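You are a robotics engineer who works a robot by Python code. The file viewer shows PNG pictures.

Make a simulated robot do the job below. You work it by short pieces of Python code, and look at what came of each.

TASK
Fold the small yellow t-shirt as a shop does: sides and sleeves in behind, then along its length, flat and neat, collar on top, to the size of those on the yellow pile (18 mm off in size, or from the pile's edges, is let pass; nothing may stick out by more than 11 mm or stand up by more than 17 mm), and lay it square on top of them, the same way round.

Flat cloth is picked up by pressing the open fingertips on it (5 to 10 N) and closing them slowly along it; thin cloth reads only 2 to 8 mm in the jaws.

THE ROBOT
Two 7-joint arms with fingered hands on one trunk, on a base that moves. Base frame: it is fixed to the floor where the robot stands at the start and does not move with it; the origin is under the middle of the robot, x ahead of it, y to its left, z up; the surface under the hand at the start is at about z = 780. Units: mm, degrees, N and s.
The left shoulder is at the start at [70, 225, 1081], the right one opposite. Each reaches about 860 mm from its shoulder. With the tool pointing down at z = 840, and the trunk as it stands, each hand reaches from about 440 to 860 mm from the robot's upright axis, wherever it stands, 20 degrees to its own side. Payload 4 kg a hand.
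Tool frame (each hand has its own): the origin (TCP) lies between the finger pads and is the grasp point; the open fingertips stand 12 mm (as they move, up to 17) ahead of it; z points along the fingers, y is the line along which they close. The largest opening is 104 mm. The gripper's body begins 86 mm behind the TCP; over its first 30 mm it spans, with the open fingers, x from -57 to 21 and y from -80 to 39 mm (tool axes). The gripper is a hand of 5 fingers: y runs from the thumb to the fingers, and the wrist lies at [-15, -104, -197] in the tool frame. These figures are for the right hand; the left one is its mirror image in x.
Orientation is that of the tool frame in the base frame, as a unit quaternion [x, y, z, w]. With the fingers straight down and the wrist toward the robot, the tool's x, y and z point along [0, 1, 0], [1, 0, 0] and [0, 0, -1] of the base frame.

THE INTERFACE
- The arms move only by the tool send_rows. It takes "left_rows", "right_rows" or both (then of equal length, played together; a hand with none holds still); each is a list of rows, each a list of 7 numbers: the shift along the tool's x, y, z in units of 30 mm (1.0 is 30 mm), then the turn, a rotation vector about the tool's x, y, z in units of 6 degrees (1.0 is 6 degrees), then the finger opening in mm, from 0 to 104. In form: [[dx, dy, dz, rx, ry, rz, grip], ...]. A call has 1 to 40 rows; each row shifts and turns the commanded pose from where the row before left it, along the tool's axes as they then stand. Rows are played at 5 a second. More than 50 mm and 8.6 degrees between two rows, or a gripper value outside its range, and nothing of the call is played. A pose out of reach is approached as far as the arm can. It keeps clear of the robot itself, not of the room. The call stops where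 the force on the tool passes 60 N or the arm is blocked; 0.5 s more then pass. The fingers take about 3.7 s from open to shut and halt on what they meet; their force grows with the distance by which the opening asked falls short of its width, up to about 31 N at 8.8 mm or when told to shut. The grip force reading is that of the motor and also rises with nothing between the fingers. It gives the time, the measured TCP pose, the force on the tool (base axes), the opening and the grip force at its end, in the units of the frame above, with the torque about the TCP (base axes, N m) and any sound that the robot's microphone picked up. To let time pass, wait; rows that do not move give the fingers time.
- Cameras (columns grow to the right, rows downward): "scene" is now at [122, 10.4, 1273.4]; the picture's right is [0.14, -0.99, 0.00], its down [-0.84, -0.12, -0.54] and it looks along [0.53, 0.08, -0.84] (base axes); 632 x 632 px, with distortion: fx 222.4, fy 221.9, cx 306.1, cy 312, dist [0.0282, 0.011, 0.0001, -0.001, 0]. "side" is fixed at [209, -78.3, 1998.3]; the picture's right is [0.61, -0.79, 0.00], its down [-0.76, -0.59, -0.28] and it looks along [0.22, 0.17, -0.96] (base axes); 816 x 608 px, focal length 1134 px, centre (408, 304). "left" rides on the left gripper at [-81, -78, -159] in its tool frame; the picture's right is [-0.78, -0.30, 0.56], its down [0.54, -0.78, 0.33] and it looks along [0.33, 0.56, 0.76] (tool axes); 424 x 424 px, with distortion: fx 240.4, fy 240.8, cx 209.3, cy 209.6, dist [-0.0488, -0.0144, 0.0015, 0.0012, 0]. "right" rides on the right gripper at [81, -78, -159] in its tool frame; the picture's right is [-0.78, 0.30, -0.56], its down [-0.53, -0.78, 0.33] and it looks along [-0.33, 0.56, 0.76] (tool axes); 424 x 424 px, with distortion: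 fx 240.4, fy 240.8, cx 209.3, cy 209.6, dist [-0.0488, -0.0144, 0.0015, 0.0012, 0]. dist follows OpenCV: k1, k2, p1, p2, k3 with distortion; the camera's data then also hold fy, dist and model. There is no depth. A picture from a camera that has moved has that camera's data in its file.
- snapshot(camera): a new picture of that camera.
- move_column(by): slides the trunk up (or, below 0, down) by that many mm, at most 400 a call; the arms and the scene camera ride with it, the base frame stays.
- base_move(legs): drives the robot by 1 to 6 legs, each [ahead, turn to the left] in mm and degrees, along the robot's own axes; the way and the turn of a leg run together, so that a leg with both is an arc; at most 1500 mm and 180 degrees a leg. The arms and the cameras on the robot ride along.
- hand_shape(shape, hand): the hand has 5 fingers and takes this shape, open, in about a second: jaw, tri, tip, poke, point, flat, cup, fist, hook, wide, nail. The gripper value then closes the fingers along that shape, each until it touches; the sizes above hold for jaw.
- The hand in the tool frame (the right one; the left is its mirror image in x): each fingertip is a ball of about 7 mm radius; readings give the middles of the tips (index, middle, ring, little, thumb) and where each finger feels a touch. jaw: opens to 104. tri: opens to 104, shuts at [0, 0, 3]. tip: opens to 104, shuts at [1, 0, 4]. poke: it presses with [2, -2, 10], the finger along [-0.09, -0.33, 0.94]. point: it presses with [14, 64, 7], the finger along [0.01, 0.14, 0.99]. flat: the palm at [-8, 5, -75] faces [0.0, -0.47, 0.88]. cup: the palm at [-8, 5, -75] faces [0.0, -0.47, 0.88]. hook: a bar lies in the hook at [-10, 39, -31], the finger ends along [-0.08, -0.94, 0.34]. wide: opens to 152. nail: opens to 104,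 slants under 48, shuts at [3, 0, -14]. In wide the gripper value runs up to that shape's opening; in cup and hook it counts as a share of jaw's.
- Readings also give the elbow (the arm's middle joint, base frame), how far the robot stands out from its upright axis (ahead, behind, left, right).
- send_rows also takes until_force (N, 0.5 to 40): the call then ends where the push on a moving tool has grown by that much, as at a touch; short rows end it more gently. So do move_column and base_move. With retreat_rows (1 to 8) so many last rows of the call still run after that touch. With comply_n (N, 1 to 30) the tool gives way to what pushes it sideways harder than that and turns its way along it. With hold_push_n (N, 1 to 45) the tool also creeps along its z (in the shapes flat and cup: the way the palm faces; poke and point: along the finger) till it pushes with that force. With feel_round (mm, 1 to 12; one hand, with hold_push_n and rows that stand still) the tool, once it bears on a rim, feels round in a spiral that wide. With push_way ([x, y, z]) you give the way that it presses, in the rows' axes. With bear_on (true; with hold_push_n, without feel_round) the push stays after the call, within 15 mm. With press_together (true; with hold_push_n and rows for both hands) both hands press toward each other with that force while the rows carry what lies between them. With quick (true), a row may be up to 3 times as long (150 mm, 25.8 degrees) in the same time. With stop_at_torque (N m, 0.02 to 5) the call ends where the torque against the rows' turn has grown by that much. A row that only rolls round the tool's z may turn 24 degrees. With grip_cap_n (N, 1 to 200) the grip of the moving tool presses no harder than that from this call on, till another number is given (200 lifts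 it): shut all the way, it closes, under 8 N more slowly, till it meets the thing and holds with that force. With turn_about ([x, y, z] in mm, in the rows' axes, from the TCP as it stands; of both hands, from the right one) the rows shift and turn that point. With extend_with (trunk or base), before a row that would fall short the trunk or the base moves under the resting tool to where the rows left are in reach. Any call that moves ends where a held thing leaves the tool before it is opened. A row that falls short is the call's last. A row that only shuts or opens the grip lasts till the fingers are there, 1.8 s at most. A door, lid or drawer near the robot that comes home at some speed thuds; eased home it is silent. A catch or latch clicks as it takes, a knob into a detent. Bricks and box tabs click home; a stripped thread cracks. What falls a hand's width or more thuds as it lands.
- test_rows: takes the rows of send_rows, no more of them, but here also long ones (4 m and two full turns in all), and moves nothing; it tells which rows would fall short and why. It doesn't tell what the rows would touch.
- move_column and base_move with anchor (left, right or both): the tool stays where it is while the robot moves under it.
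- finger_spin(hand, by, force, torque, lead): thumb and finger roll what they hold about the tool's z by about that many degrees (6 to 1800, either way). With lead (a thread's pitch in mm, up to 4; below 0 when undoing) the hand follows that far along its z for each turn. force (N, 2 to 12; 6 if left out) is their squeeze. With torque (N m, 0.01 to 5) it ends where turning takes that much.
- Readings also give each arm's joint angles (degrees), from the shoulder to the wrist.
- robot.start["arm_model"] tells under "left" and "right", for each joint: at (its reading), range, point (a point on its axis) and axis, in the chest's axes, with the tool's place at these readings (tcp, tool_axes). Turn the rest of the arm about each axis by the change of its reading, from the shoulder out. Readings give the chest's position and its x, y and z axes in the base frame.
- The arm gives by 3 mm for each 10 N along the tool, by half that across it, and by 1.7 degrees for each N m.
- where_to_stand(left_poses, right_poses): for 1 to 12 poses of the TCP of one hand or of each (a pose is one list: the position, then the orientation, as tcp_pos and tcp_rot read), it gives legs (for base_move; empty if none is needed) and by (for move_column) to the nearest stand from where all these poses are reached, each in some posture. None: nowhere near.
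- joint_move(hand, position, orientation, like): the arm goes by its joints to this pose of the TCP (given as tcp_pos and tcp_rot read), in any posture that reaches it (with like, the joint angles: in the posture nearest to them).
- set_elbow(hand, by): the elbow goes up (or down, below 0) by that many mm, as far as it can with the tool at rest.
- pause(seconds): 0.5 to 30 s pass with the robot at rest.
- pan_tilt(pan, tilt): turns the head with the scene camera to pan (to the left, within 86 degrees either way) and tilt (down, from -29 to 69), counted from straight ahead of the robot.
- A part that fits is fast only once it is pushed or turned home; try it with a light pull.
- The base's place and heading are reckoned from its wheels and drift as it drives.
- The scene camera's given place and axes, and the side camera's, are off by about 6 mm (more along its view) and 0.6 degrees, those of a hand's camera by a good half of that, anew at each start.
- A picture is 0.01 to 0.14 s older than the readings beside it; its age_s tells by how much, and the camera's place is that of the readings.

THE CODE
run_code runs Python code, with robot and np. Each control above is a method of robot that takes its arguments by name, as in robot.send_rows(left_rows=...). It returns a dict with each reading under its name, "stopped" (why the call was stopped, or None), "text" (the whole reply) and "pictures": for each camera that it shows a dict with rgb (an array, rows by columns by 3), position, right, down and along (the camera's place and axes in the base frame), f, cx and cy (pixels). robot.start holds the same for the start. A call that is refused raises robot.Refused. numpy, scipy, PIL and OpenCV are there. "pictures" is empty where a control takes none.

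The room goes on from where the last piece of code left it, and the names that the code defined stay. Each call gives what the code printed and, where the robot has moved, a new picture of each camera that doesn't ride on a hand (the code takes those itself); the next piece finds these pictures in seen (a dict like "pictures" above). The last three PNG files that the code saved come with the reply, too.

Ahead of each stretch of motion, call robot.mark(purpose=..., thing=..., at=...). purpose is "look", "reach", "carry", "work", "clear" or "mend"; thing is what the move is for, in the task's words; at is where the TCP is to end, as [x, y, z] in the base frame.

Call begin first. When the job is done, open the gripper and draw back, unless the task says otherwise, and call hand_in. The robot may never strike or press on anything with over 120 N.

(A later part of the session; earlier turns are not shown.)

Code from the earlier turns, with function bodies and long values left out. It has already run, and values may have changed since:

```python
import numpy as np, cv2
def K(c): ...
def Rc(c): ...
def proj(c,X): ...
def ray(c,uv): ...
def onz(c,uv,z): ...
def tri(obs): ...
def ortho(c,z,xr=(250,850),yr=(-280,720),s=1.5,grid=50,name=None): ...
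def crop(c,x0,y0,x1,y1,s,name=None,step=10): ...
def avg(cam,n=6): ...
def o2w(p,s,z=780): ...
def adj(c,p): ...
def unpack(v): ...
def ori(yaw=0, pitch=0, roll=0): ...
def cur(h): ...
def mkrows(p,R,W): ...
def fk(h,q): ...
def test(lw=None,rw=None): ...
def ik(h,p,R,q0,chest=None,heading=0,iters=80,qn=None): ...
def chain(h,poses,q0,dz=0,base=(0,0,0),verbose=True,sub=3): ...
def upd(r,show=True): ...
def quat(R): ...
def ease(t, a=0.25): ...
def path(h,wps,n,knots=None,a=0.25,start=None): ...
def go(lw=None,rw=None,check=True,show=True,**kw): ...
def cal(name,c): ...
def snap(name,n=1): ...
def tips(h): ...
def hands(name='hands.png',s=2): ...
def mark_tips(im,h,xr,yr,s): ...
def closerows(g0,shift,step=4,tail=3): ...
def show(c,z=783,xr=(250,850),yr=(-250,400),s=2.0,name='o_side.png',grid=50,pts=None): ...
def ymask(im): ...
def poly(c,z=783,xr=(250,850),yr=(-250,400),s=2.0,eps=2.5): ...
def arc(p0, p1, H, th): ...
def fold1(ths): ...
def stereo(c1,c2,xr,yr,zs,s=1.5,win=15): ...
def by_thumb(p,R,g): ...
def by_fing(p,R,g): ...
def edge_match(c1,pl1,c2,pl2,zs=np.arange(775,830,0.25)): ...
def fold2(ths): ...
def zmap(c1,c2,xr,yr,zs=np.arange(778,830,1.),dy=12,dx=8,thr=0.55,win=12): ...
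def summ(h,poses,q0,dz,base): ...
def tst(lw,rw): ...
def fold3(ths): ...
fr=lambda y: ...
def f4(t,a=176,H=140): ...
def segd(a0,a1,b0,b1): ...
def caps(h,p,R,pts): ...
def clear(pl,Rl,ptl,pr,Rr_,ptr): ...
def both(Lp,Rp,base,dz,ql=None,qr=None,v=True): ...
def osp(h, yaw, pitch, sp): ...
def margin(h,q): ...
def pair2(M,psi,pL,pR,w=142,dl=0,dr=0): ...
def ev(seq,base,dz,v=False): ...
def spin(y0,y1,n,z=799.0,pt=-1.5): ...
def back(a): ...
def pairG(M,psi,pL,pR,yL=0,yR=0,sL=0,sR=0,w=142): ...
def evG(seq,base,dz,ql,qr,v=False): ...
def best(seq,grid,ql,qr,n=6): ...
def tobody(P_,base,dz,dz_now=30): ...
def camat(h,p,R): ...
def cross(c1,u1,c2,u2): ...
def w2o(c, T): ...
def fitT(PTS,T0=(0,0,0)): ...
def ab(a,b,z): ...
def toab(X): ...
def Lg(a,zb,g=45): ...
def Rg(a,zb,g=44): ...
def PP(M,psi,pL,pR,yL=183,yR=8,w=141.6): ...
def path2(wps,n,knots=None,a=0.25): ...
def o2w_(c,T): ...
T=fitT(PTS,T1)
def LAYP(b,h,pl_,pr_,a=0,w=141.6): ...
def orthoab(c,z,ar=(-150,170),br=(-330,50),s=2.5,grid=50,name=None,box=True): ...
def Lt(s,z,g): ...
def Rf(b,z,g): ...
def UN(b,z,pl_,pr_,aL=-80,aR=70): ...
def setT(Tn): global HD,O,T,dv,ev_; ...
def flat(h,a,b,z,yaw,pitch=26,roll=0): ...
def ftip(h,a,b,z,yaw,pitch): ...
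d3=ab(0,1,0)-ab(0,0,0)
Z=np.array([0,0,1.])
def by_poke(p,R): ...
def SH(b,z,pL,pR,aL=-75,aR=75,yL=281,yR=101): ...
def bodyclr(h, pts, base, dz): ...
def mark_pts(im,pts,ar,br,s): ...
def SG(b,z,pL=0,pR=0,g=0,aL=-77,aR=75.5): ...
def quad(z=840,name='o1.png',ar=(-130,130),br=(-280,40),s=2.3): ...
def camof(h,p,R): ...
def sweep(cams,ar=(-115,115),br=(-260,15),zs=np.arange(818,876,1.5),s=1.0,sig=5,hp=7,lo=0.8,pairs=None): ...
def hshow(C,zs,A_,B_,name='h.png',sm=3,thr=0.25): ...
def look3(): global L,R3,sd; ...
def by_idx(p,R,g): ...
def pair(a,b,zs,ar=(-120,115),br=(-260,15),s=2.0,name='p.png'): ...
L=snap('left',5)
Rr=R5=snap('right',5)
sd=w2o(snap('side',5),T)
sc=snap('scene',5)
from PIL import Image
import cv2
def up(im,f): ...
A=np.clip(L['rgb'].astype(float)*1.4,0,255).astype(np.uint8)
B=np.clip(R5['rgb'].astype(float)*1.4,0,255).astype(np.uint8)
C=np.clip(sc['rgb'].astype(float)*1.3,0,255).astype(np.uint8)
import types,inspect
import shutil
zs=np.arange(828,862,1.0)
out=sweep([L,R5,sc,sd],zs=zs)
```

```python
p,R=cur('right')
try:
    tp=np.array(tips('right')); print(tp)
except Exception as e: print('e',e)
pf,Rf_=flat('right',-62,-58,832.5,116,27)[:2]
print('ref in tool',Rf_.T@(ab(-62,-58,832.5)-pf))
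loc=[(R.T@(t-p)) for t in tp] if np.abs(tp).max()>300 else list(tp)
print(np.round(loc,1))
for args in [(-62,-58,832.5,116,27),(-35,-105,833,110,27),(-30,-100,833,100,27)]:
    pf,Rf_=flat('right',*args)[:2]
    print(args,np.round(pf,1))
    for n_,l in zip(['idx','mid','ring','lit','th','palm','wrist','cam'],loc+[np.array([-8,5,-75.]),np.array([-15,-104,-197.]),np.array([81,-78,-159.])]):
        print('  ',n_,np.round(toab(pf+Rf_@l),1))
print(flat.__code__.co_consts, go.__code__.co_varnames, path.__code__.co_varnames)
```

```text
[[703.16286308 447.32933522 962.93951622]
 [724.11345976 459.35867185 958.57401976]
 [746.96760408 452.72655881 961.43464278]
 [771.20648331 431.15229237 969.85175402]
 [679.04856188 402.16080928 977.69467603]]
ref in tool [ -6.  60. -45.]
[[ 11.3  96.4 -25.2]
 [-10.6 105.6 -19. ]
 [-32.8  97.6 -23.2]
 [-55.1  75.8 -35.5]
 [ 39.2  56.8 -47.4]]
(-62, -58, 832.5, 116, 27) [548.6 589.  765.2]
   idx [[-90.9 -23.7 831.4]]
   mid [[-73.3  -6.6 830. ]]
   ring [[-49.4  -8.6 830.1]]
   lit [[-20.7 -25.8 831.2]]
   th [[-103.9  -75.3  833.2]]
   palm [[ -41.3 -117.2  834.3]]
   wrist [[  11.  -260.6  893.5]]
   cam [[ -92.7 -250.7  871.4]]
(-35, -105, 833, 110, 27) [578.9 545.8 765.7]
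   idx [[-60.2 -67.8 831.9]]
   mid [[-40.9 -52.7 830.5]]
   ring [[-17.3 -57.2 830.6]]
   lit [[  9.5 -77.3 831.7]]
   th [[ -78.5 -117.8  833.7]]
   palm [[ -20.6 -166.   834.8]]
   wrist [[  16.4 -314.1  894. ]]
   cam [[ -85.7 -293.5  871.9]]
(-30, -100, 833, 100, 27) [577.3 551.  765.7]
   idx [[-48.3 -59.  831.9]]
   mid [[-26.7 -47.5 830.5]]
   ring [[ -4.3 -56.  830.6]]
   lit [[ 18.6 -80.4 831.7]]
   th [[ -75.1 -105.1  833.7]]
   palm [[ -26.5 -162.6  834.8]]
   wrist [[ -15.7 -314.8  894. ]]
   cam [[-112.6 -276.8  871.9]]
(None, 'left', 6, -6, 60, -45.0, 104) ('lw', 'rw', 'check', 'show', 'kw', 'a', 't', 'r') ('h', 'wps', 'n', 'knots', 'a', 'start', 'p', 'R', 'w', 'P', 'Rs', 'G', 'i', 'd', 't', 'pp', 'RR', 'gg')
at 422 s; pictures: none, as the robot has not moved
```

```python
A0=(-28,-90)
hov=flat('right',*A0,866,108,27); hi=flat('right',A0[0]+8,A0[1]-20,895,107,26); dn=flat('right',*A0,832.5,108,27)
robot.mark(purpose='work',thing='folded yellow t-shirt',at=[float(x) for x in dn[0]])
r=go(rw=path('right',[hi,hov],14,knots=[0,0.75,1]))
if r['stopped'] is None:
    r=go(rw=path('right',[dn],8,a=0.1),until_force=9)
    r=robot.pause(seconds=1.0); upd(r)
    print(np.round([toab(t)[0] for t in np.array(tips('right'))],1))
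```

```text
t 425.1 stopped: None chest [203.5, 327.6, 1184.7]
   left [452.2, 747.5, 874.4] [0.6, 1.5, 2.4] 40.0 0.1 [86.1, 100.2, -109.3, 125.6, 99.6, -41.1, -40.0]
   right [581.9, 561.2, 798.3] [0.5, -0.4, -1.2] 0.0 0.1 [52.1, 20.1, -84.5, 86.3, 108.7, -29.8, -61.9]
t 427.5 stopped: stopped in row 8 (right hand): the force on the tool changed by as much as was asked; the commanded pose now lies on the row's line, as far along as the tool got chest [203.0, 327.3, 1184.2]
   left [451.8, 747.2, 874.5] [0.4, 1.2, 2.1] 40.0 0.0 [86.1, 100.2, -109.2, 125.6, 99.6, -41.2, -40.0]
   right [582.2, 561.4, 772.6] [-0.5, -0.7, 1.9] 96.1 0.1 [48.9, 18.6, -83.2, 82.0, 111.0, -30.9, -68.8]
t 428.5 stopped: None chest [203.1, 327.4, 1184.3]
   left [451.9, 747.4, 874.5] [0.4, 1.2, 2.1] 40.0 0.1 [86.1, 100.2, -109.2, 125.6, 99.6, -41.2, -40.0]
   right [582.2, 561.6, 772.5] [-0.7, -0.7, 2.3] 96.1 0.0 [48.8, 18.6, -83.2, 81.9, 111.1, -31.0, -68.8]
[[ -52.5  -52.2  839. ]
 [ -32.3  -37.7  837.9]
 [  -9.4  -42.7  837.8]
 [  17.2  -63.6  840.7]
 [ -72.6 -102.2  839.4]]
at 429 s; pictures: scene, side
```

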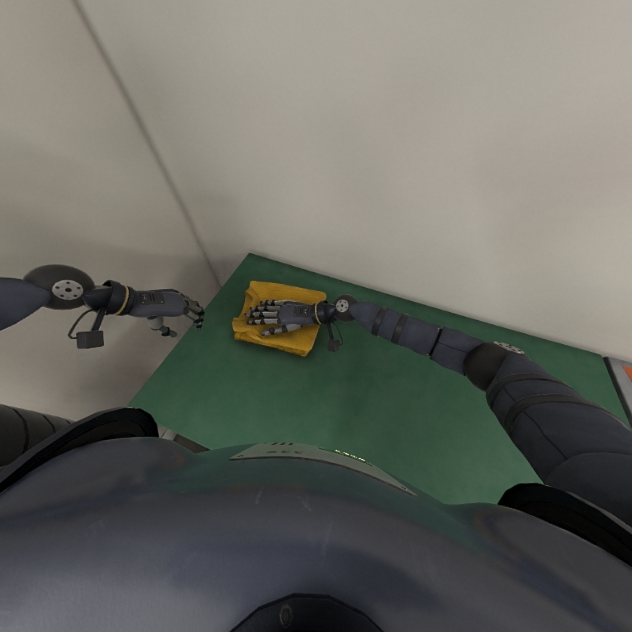

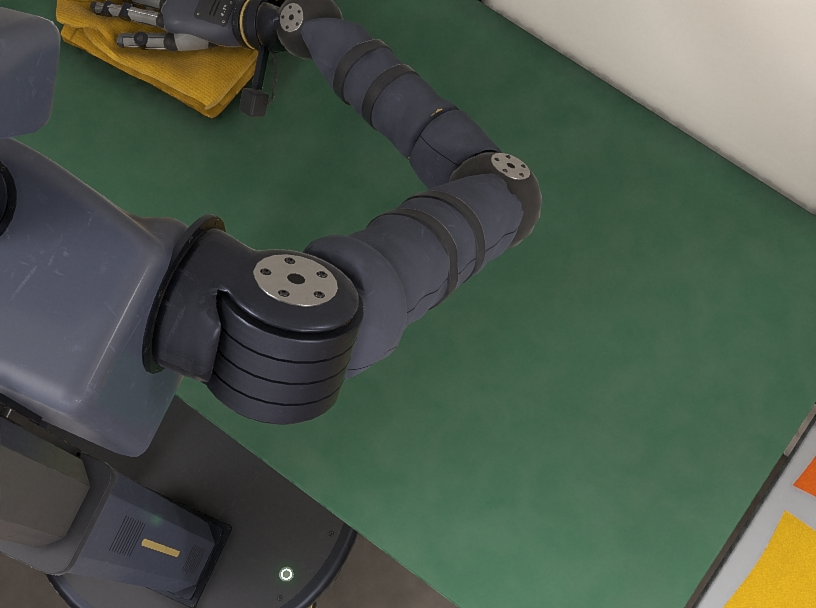

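```python
p,R=cur('right'); poseR=(ab(80,-345,925),ori(95,10),104)
robot.mark(purpose='clear',thing='folded yellow t-shirt',at=[float(x) for x in poseR[0]])
r=go(rw=path('right',[(p+20*Z,R,104),(p+55*Z-8*d3,R,104),poseR],20,knots=[0,0.2,0.4,1]))
L=snap('left',5); Rr=R5=snap('right',5); sd=w2o(snap('side',5),T); sc=snap('scene',5)
pair(R5,L,[836,840,844,848,852,856]); quad(842)
hshow(*sweep([L,R5,sc,sd],zs=np.arange(828,862,1.0)))
```

```text
t 432.9 stopped: None chest [203.3, 327.3, 1184.3]
   left [452.0, 747.3, 874.3] [0.7, 1.0, 3.0] 40.0 0.0 [86.1, 100.2, -109.3, 125.6, 99.6, -41.1, -40.0]
   right [721.4, 357.9, 923.9] [0.3, 0.9, -1.4] 96.1 0.1 [76.8, 49.0, -86.9, 100.4, 109.8, -45.9, -42.7]
at 433 s; pictures: scene, side, p.png, o1.png, h.png
```

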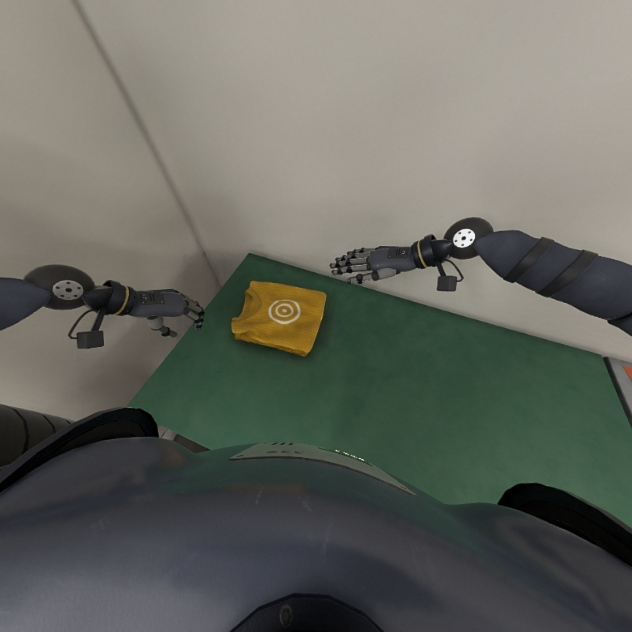

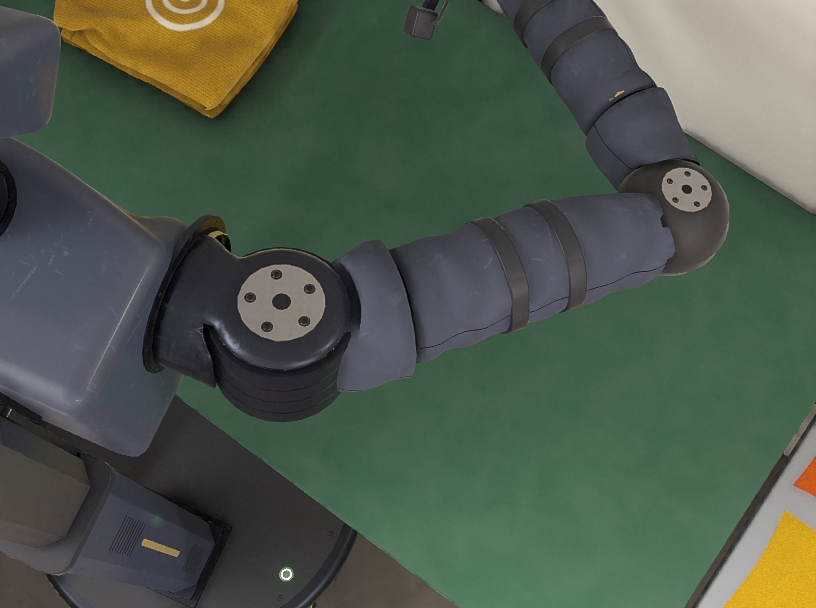

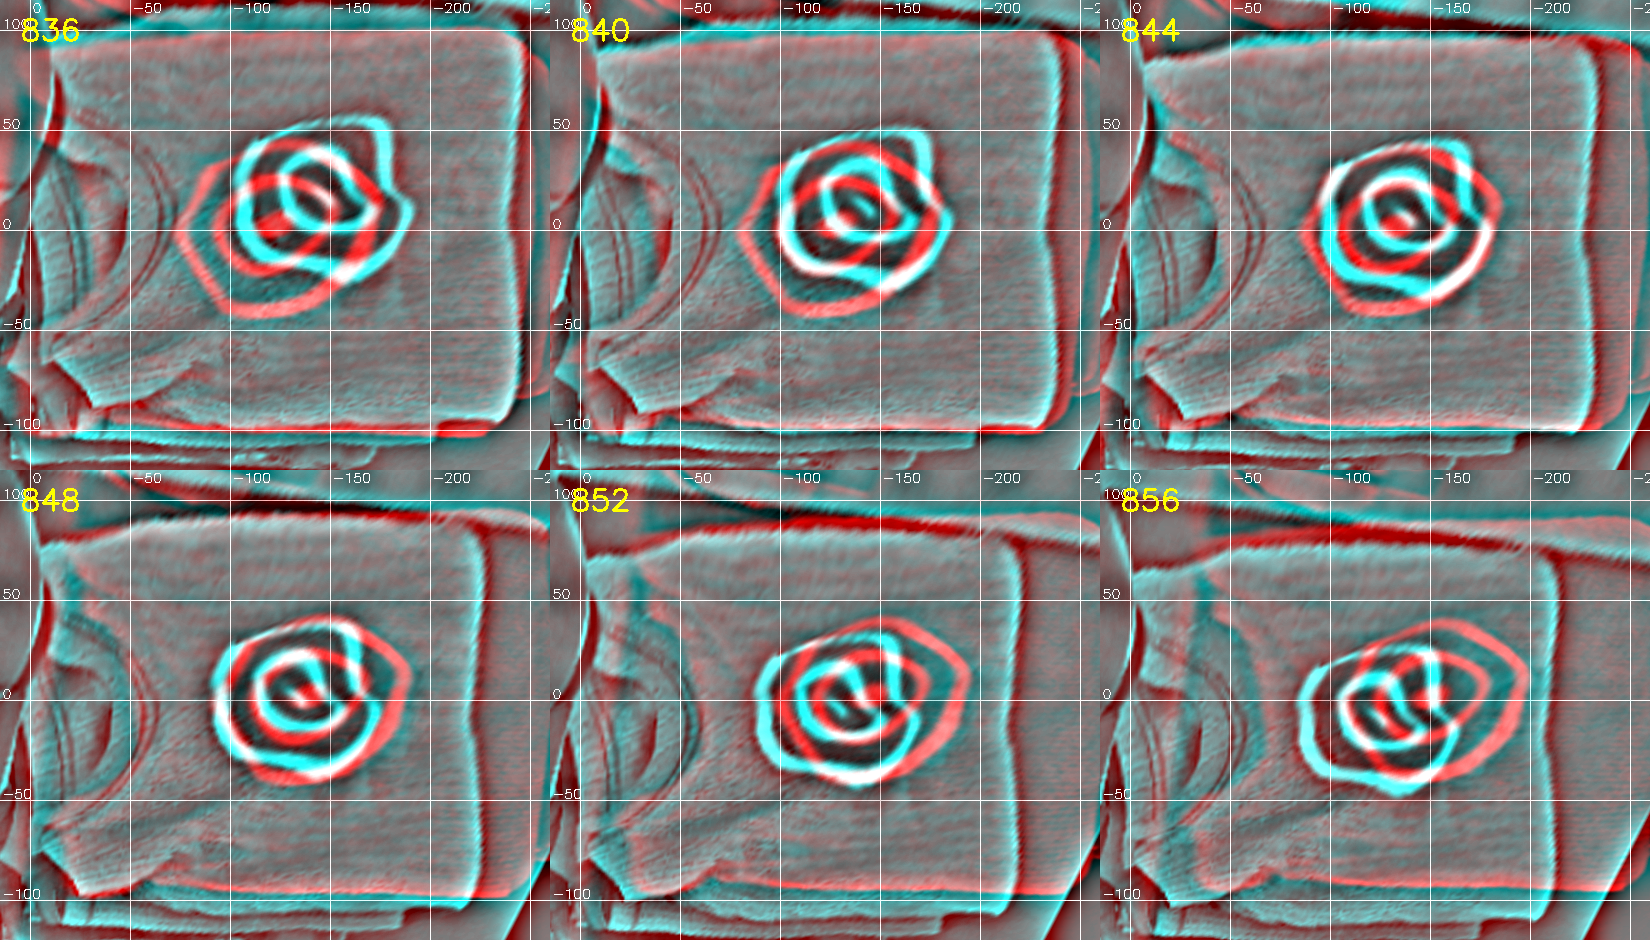

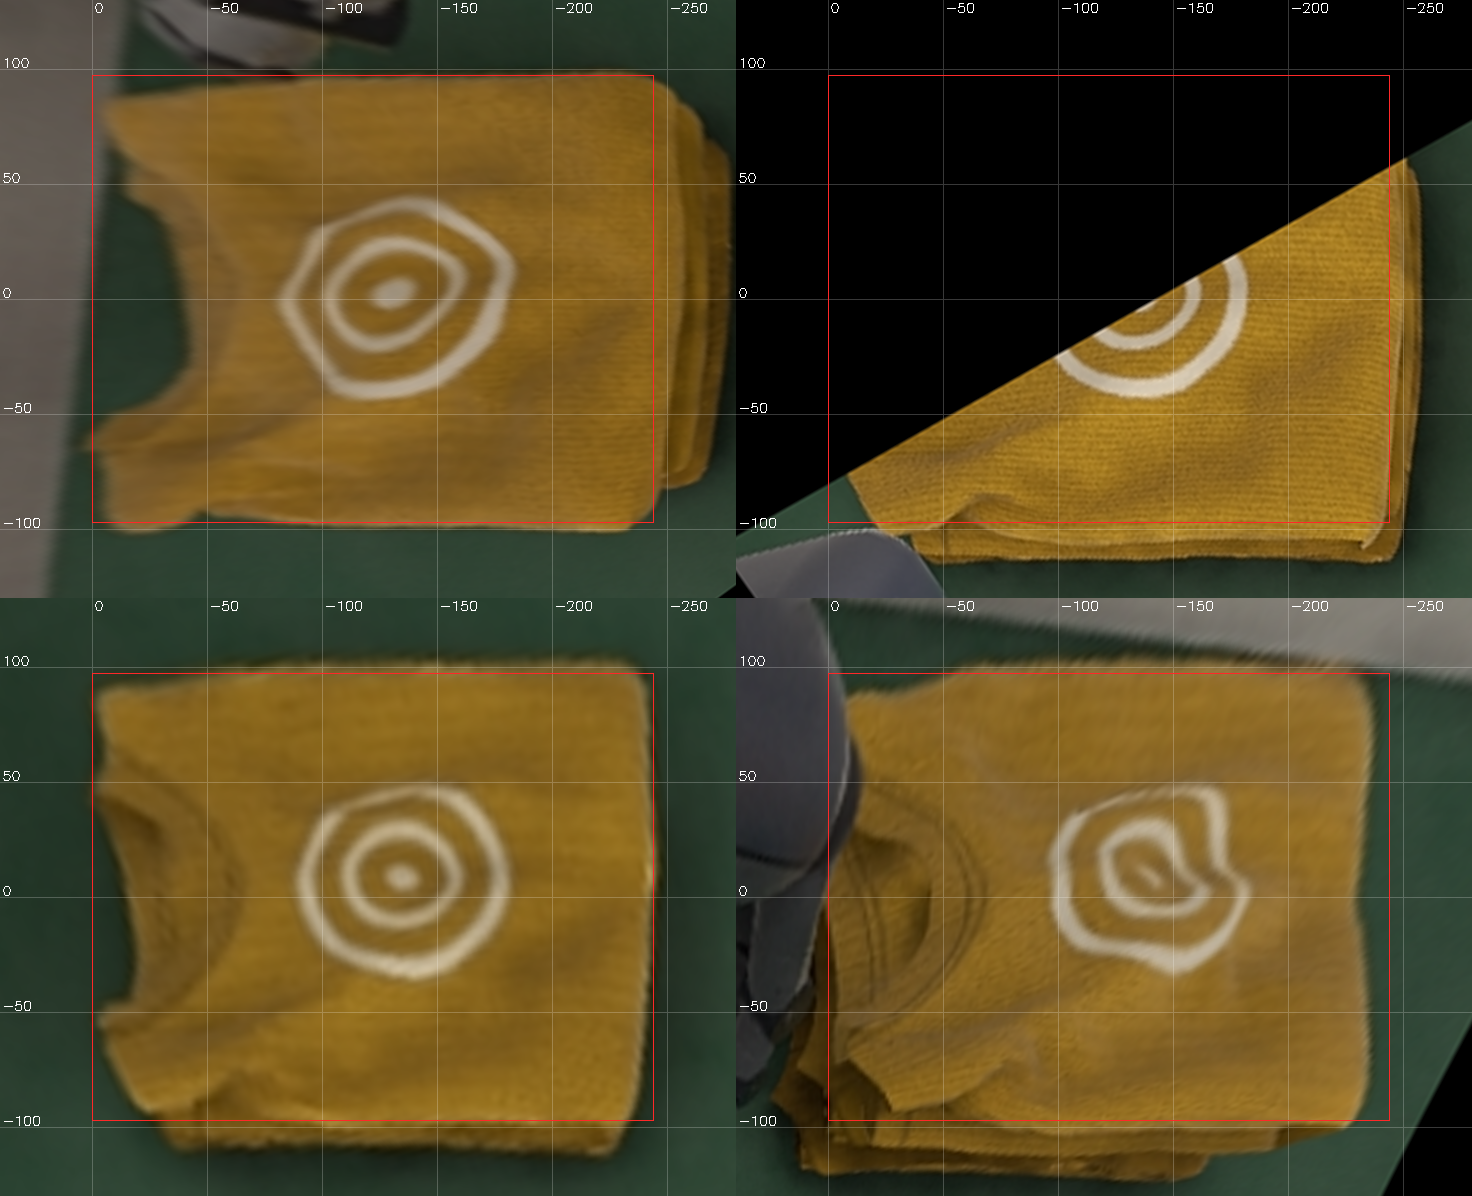

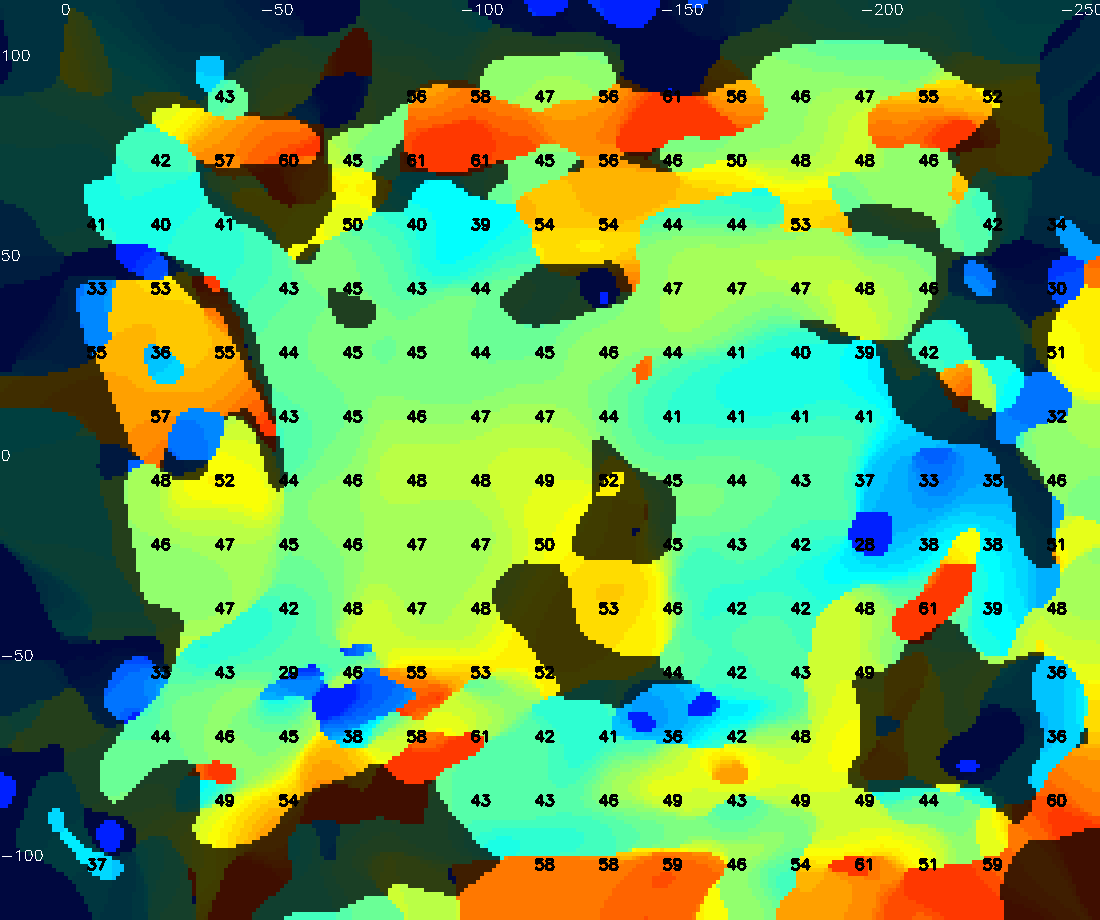

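```python
def cr(c,X,w,s):
    uv=np.array(proj(c,X)).ravel(); x0,y0=int(uv[0]-w),max(0,int(uv[1]-w))
    im=np.clip(c['rgb'].astype(float)*1.5,0,255).astype(np.uint8)
    t=np.zeros((2*w,2*w,3),np.uint8); q=im[y0:y0+2*w,max(0,x0):x0+2*w]; t[:q.shape[0],:q.shape[1]]=q
    o=cv2.resize(t,(800,800),interpolation=cv2.INTER_CUBIC); k=800/(2*w)
    for v in range(0,2*w):
        if (x0+v)%10==0: cv2.putText(o,str(x0+v),(int((v+.5)*k)-12,14),0,0.4,(255,255,255),1); cv2.line(o,(int((v+.5)*k),16),(int((v+.5)*k),26),(255,255,255),1)
        if (y0+v)%10==0: cv2.putText(o,str(y0+v),(0,int((v+.5)*k)+4),0,0.4,(255,255,255),1); cv2.line(o,(28,int((v+.5)*k)),(38,int((v+.5)*k)),(255,255,255),1)
    print(x0,y0,k); return o
X=ab(-75,-60,845)
Image.fromarray(np.vstack([np.hstack([cr(L,X,55,1),cr(R5,X,45,1)]),np.hstack([cr(sc,X,28,1),cr(sd,X,60,1)])])).save('c.png')
```

```text
166 72 7.2727272727272725
84 28 8.88888888888889
220 300 14.285714285714286
32 0 6.666666666666667
at 433 s; pictures: c.png
```

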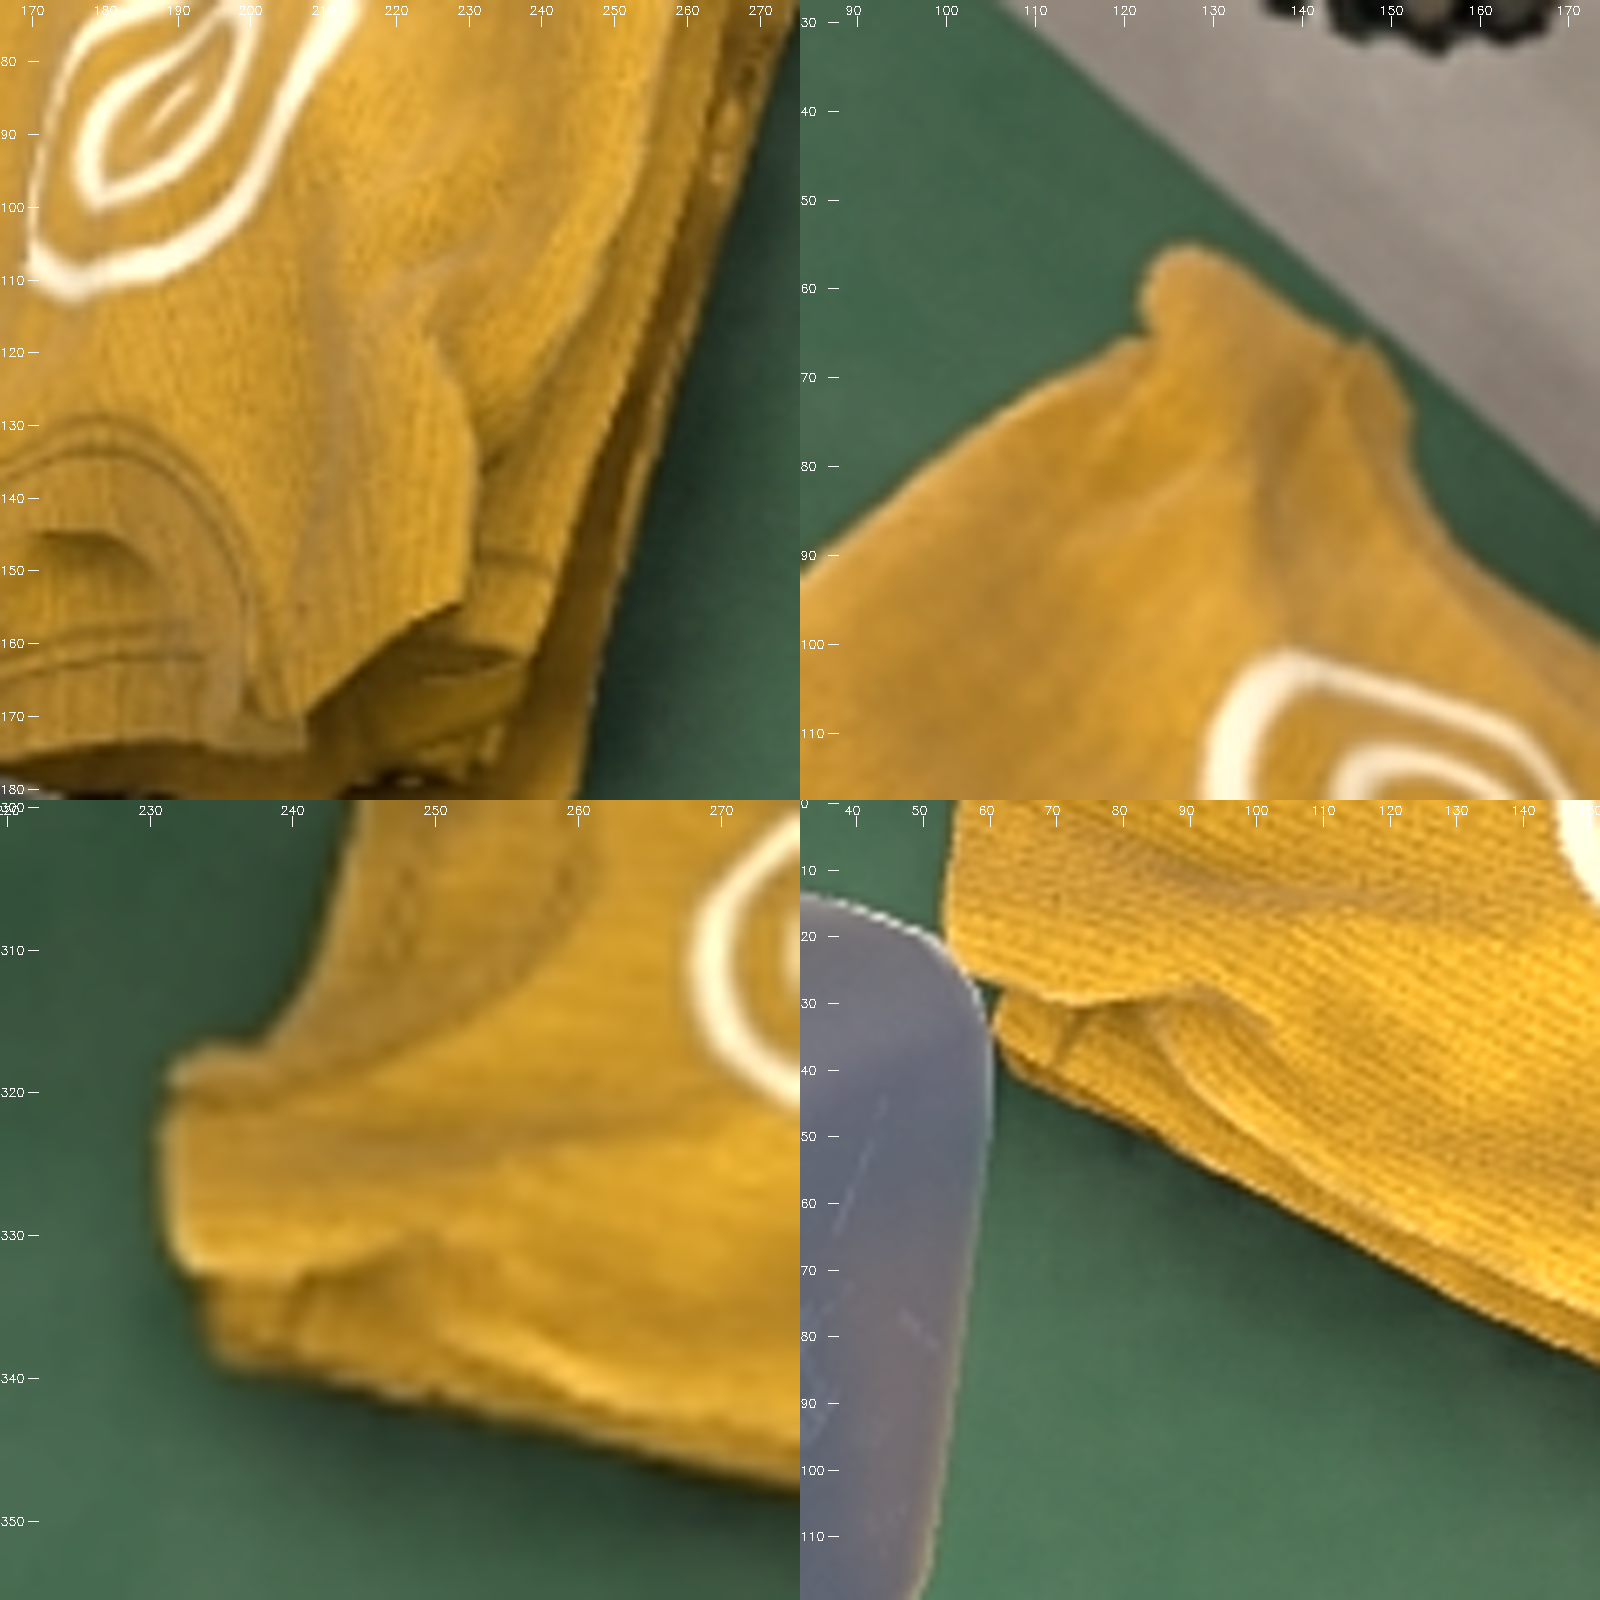

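```python
def t3(name,obs):
    o=tri(obs); X=o[0] if isinstance(o,tuple) else o
    print(name,np.round(toab(X),1),[np.round(np.array(proj(c,X)).ravel()-np.array(u),1).tolist() for c,u in obs])
t3('corner L/sc',[(L,(229,154.5)),(sc,(232.8,332.2))])
t3('corner L/sd',[(L,(229,154.5)),(sd,(55,25))])
t3('corner L/R',[(L,(229,154.5)),(R5,(126,55.3))])
t3('corner all',[(L,(229,154.5)),(R5,(126,55.3)),(sc,(232.8,332.2)),(sd,(55,25))])
t3('notch L/sc',[(L,(224,116)),(sc,(249,329.8))])
t3('notch L/sd',[(L,(224,116)),(sd,(91,27))])
t3('mid L/sd',[(L,(231,135)),(sd,(74,30))])
t3('mid L/R',[(L,(231,135)),(R5,(122,60))])
t3('collar tip',[(L,(207,173)),(sc,(231.5,318.5))])
t3('collar tip R',[(L,(207,173)),(R5,(152,74))])
t3('hem seam',[(L,(240,150)),(sd,(70,39))])
t3('dot',[(L,(189,86)),(R5,(158,126))]) if False else None
```

```text
corner L/sc [[-94.9 -25.4 845.4]] [[-0.7, 0.0], [0.0, 0.3]]
corner L/sd [[-100.1  -25.9  844.9]] [[3.8, -0.3], [0.3, -3.6]]
corner L/R [[-98.1 -24.2 847.7]] [[0.5, -0.1], [0.3, 0.0]]
corner all [[-98.6 -25.9 846.8]] [[1.7, -1.1], [-0.6, 0.6], [-0.6, 1.3], [0.6, -5.4]]
notch L/sc [[-81.6 -67.7 855.1]] [[-0.3, 0.0], [0.0, 0.1]]
notch L/sd [[-85.5 -68.3 854. ]] [[3.3, -0.3], [0.3, -3.3]]
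mid L/sd [[-95.4 -49.1 845.5]] [[3.3, -0.2], [0.3, -3.1]]
mid L/R [[-95.3 -46.8 849.1]] [[1.1, -0.2], [0.8, 0.1]]
collar tip [[-60.4  -5.4 840. ]] [[-6.2, 0.2], [0.3, 2.6]]
collar tip R [[-56.1  -7.2 835.2]] [[-6.1, 0.4], [-4.1, 0.1]]
hem seam [[-100.4  -40.9  827.2]] [[3.9, -0.2], [0.5, -3.8]]
at 433 s; pictures: none, as the robot has not moved
```

```python
t3('old notch',[(L,(228.2,112.2)),(sc,(249.8,331.0))])
locs=dict(zip(['idx','mid','ring','lit','th','palm','wrist','cam'],loc+[np.array([-8,5,-75.]),np.array([-15,-104,-197.]),np.array([81,-78,-159.])]))
def IDX(a,b,z,yaw,pitch,roll):
    R=flat('right',0,0,0,yaw,pitch,roll)[1]; return (ab(a,b,z)-R@locs['idx'],R,104)
def rep(P):
    print({k:np.round(toab(P[0]+P[1]@l)[0]).astype(int).tolist() for k,l in locs.items()})
for rl in (-10,0,10):
    print(rl); rep(IDX(-86,-46,840,116,3,rl))
rep(IDX(-88,-31,832,116,27,0))
```

```text
old notch [[-85.4 -71.6 855.7]] [[-0.9, 0.0], [0.0, 0.4]]
-10
{'idx': [-86, -46, 840], 'mid': [-67, -30, 838], 'ring': [-44, -32, 846], 'lit': [-19, -48, 861], 'th': [-104, -94, 855], 'palm': [-48, -133, 888], 'wrist': [-27, -247, 1003], 'cam': [-120, -246, 950]}
0
{'idx': [-86, -46, 840], 'mid': [-68, -30, 834], 'ring': [-44, -32, 838], 'lit': [-16, -46, 849], 'th': [-100, -93, 860], 'palm': [-40, -130, 885], 'wrist': [2, -238, 1001], 'cam': [-98, -240, 964]}
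10
{'idx': [-86, -46, 840], 'mid': [-69, -31, 831], 'ring': [-45, -32, 830], 'lit': [-16, -45, 838], 'th': [-96, -92, 865], 'palm': [-32, -127, 881], 'wrist': [30, -228, 994], 'cam': [-75, -233, 974]}
{'idx': [-88, -31, 832], 'mid': [-70, -14, 831], 'ring': [-46, -16, 831], 'lit': [-18, -33, 832], 'th': [-101, -83, 834], 'palm': [-38, -124, 835], 'wrist': [14, -268, 894], 'cam': [-90, -258, 872]}
at 433 s; pictures: none, as the robot has not moved
```

```python
o_=(116,5,-12)
P0=IDX(-80,-58,895,*o_); P1=IDX(-87,-46,862,*o_); P2=IDX(-87,-45,840,*o_); P3=IDX(-88,-31,840,*o_)
rep(P2)
robot.mark(purpose='work',thing='folded yellow t-shirt',at=[float(x) for x in P3[0]])
w=path('right',[P0,P1,P2],22,knots=[0,0.6,0.8,1])
r=go(rw=w)
if r['stopped'] is None:
    print(np.round([toab(t)[0] for t in np.array(tips('right'))],1))
    r=go(rw=path('right',[P3],7))
    print(np.round([toab(t)[0] for t in np.array(tips('right'))],1))
L=snap('left',5); R5=snap('right',5); sd=w2o(snap('side',5),T); sc=snap('scene',5)
X=ab(-75,-60,845)
Image.fromarray(np.vstack([np.hstack([cr(L,X,65,1),cr(R5,X,65,1)]),np.hstack([cr(sc,X,35,1),cr(sd,X,70,1)])])).save('c.png')
```

```text
{'idx': [-87, -45, 840], 'mid': [-68, -29, 839], 'ring': [-46, -31, 847], 'lit': [-20, -48, 862], 'th': [-105, -94, 852], 'palm': [-50, -134, 885], 'wrist': [-32, -253, 995], 'cam': [-124, -249, 941]}
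t 437.4 stopped: None chest [203.4, 327.6, 1183.8]
   left [452.1, 747.5, 874.4] [0.5, 0.9, 2.7] 40.0 0.0 [86.1, 100.3, -109.2, 125.7, 99.6, -41.2, -40.0]
   right [568.6, 553.2, 810.1] [-1.0, 0.0, 0.3] 96.1 0.0 [71.7, 15.0, -102.6, 97.7, 70.8, -32.3, -19.3]
[[ -88.4  -46.   839.4]
 [ -69.1  -28.9  841.3]
 [ -46.1  -31.3  848.4]
 [ -21.   -47.5  863.7]
 [-105.8  -93.4  852.7]]
t 439.3 stopped: None chest [203.4, 327.6, 1183.8]
   left [452.1, 747.5, 874.4] [0.4, 0.9, 2.8] 40.0 0.1 [86.1, 100.3, -109.2, 125.7, 99.6, -41.2, -40.0]
   right [565.8, 566.5, 809.2] [-0.4, -0.4, -1.9] 0.0 0.0 [71.4, 12.5, -102.2, 95.8, 69.7, -33.2, -17.6]
[[ -88.7  -30.5  839.1]
 [ -69.1  -14.8  839.4]
 [ -46.1  -17.4  846.6]
 [ -21.1  -33.6  862.1]
 [-106.3  -78.9  851.3]]
156 62 6.153846153846154
182 109 6.153846153846154
213 293 11.428571428571429
22 0 5.714285714285714
at 439 s; pictures: scene, side, c.png
```

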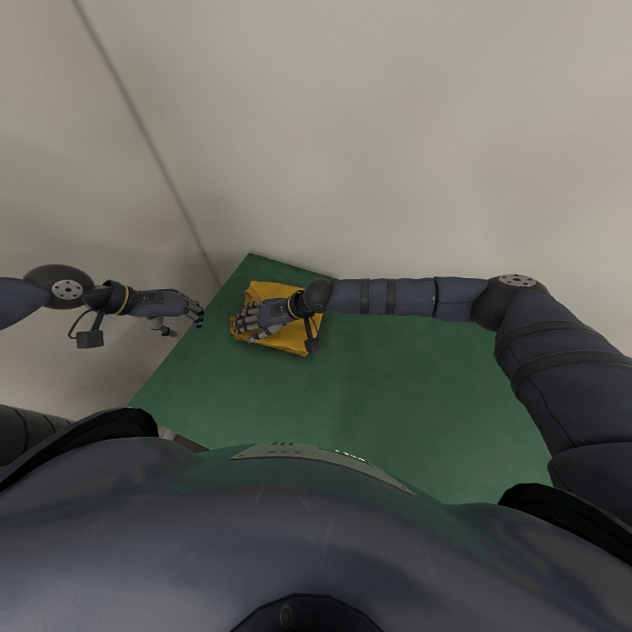

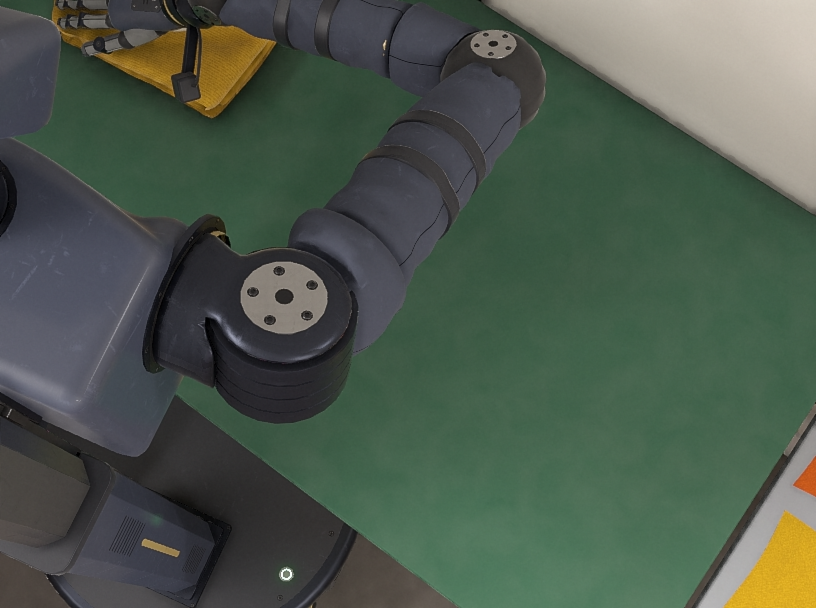

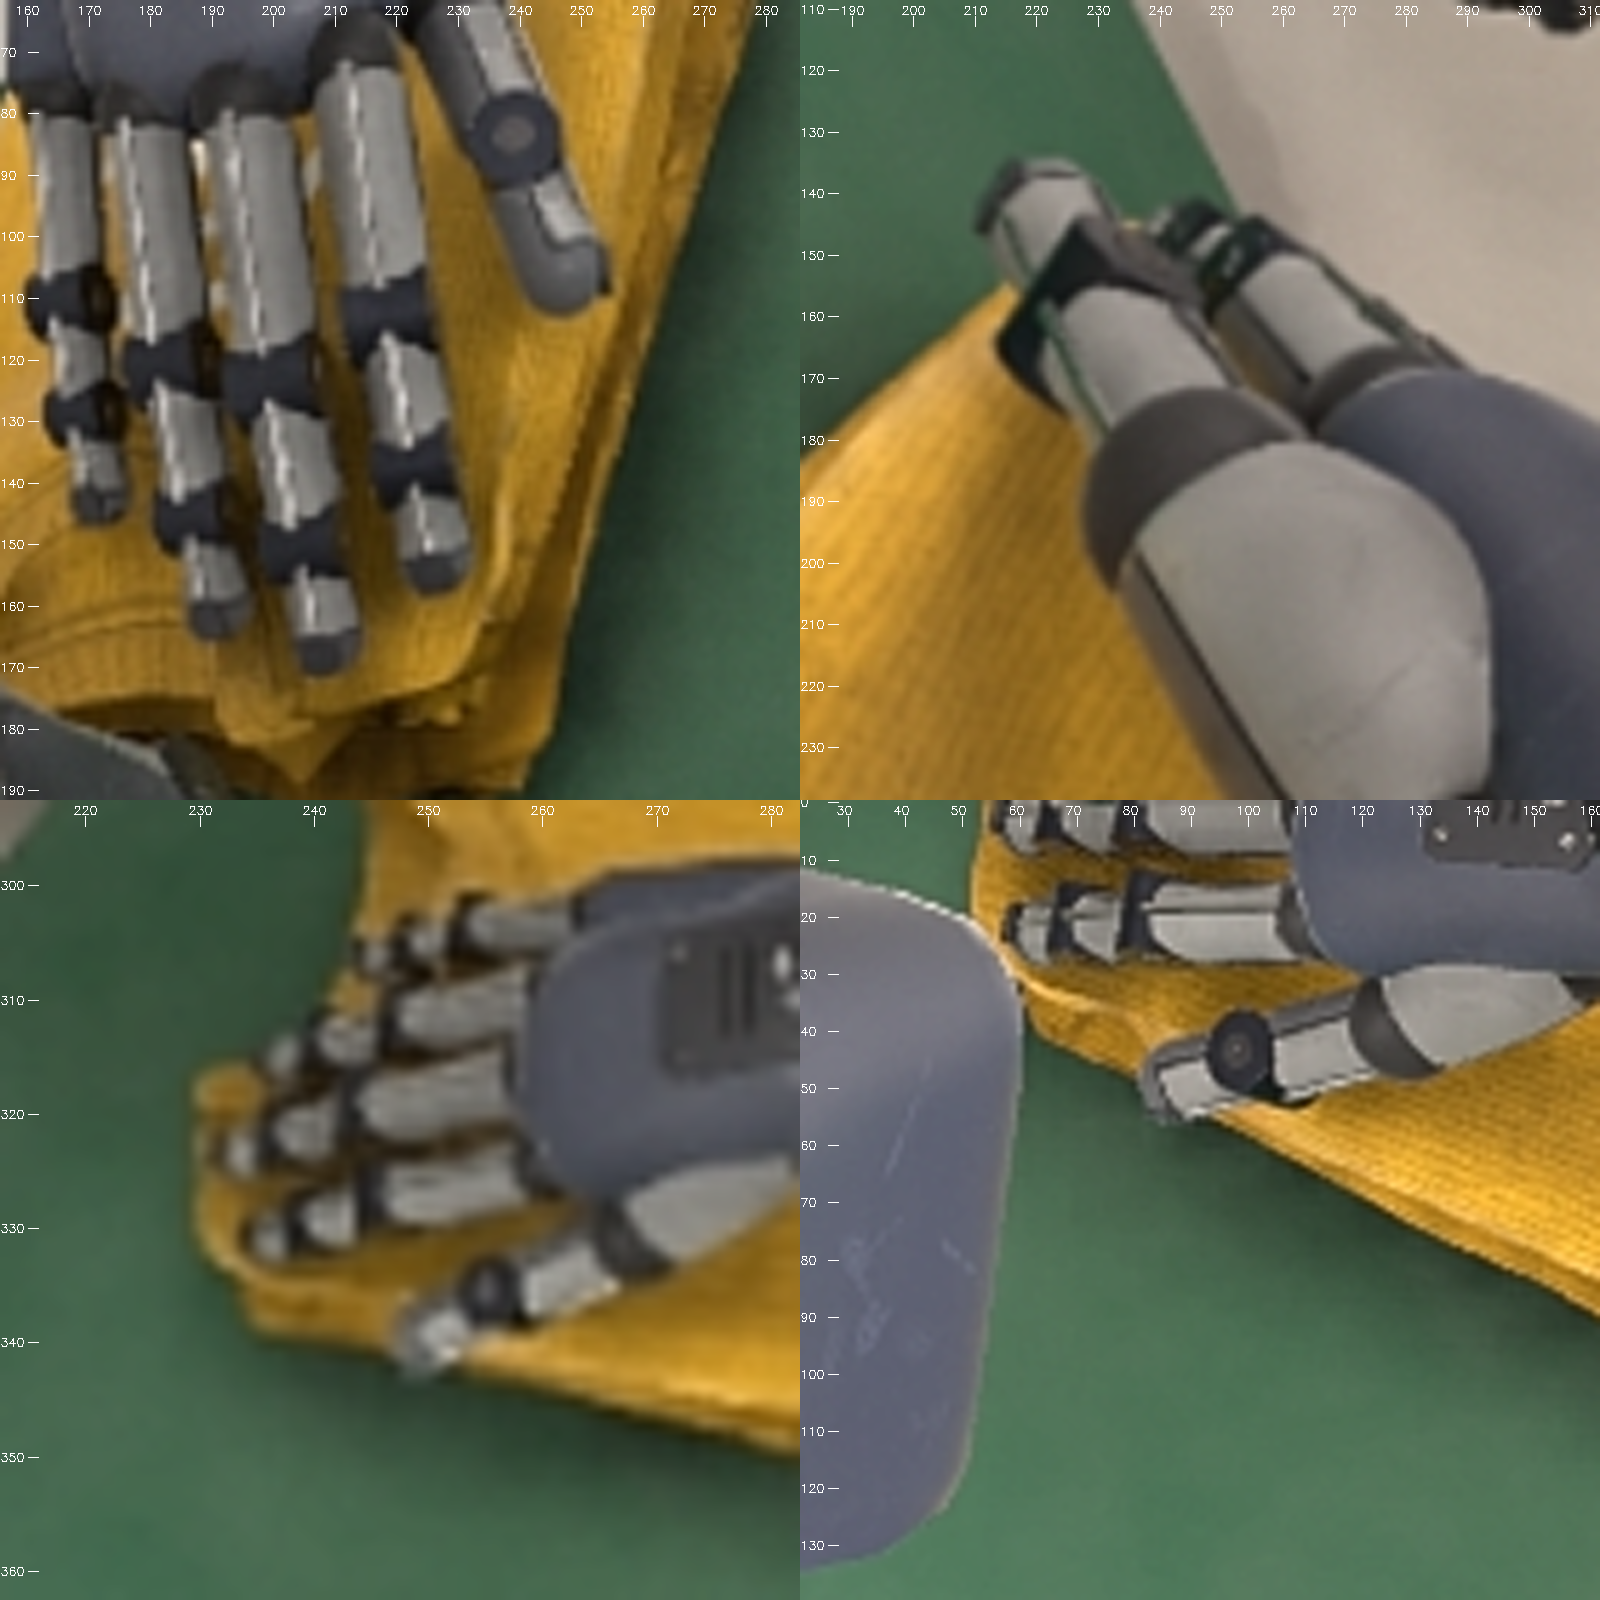

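```python
t3('corner',[(L,(231,171)),(sc,(231,332))])
t3('collar tip',[(L,(199,182)),(sc,(229.7,318))])
t3('notch',[(L,(236,138)),(sd,(79,36))])
quad(840)
```

```text
corner [[-90.2 -13.6 829.5]] [[-1.8, 0.0], [0.0, 0.7]]
collar tip [[-53.8   4.3 835.9]] [[-2.5, 0.2], [0.2, 1.1]]
notch [[-94.9 -52.1 834.5]] [[3.5, -0.2], [0.4, -3.4]]
at 439 s; pictures: o1.png
```

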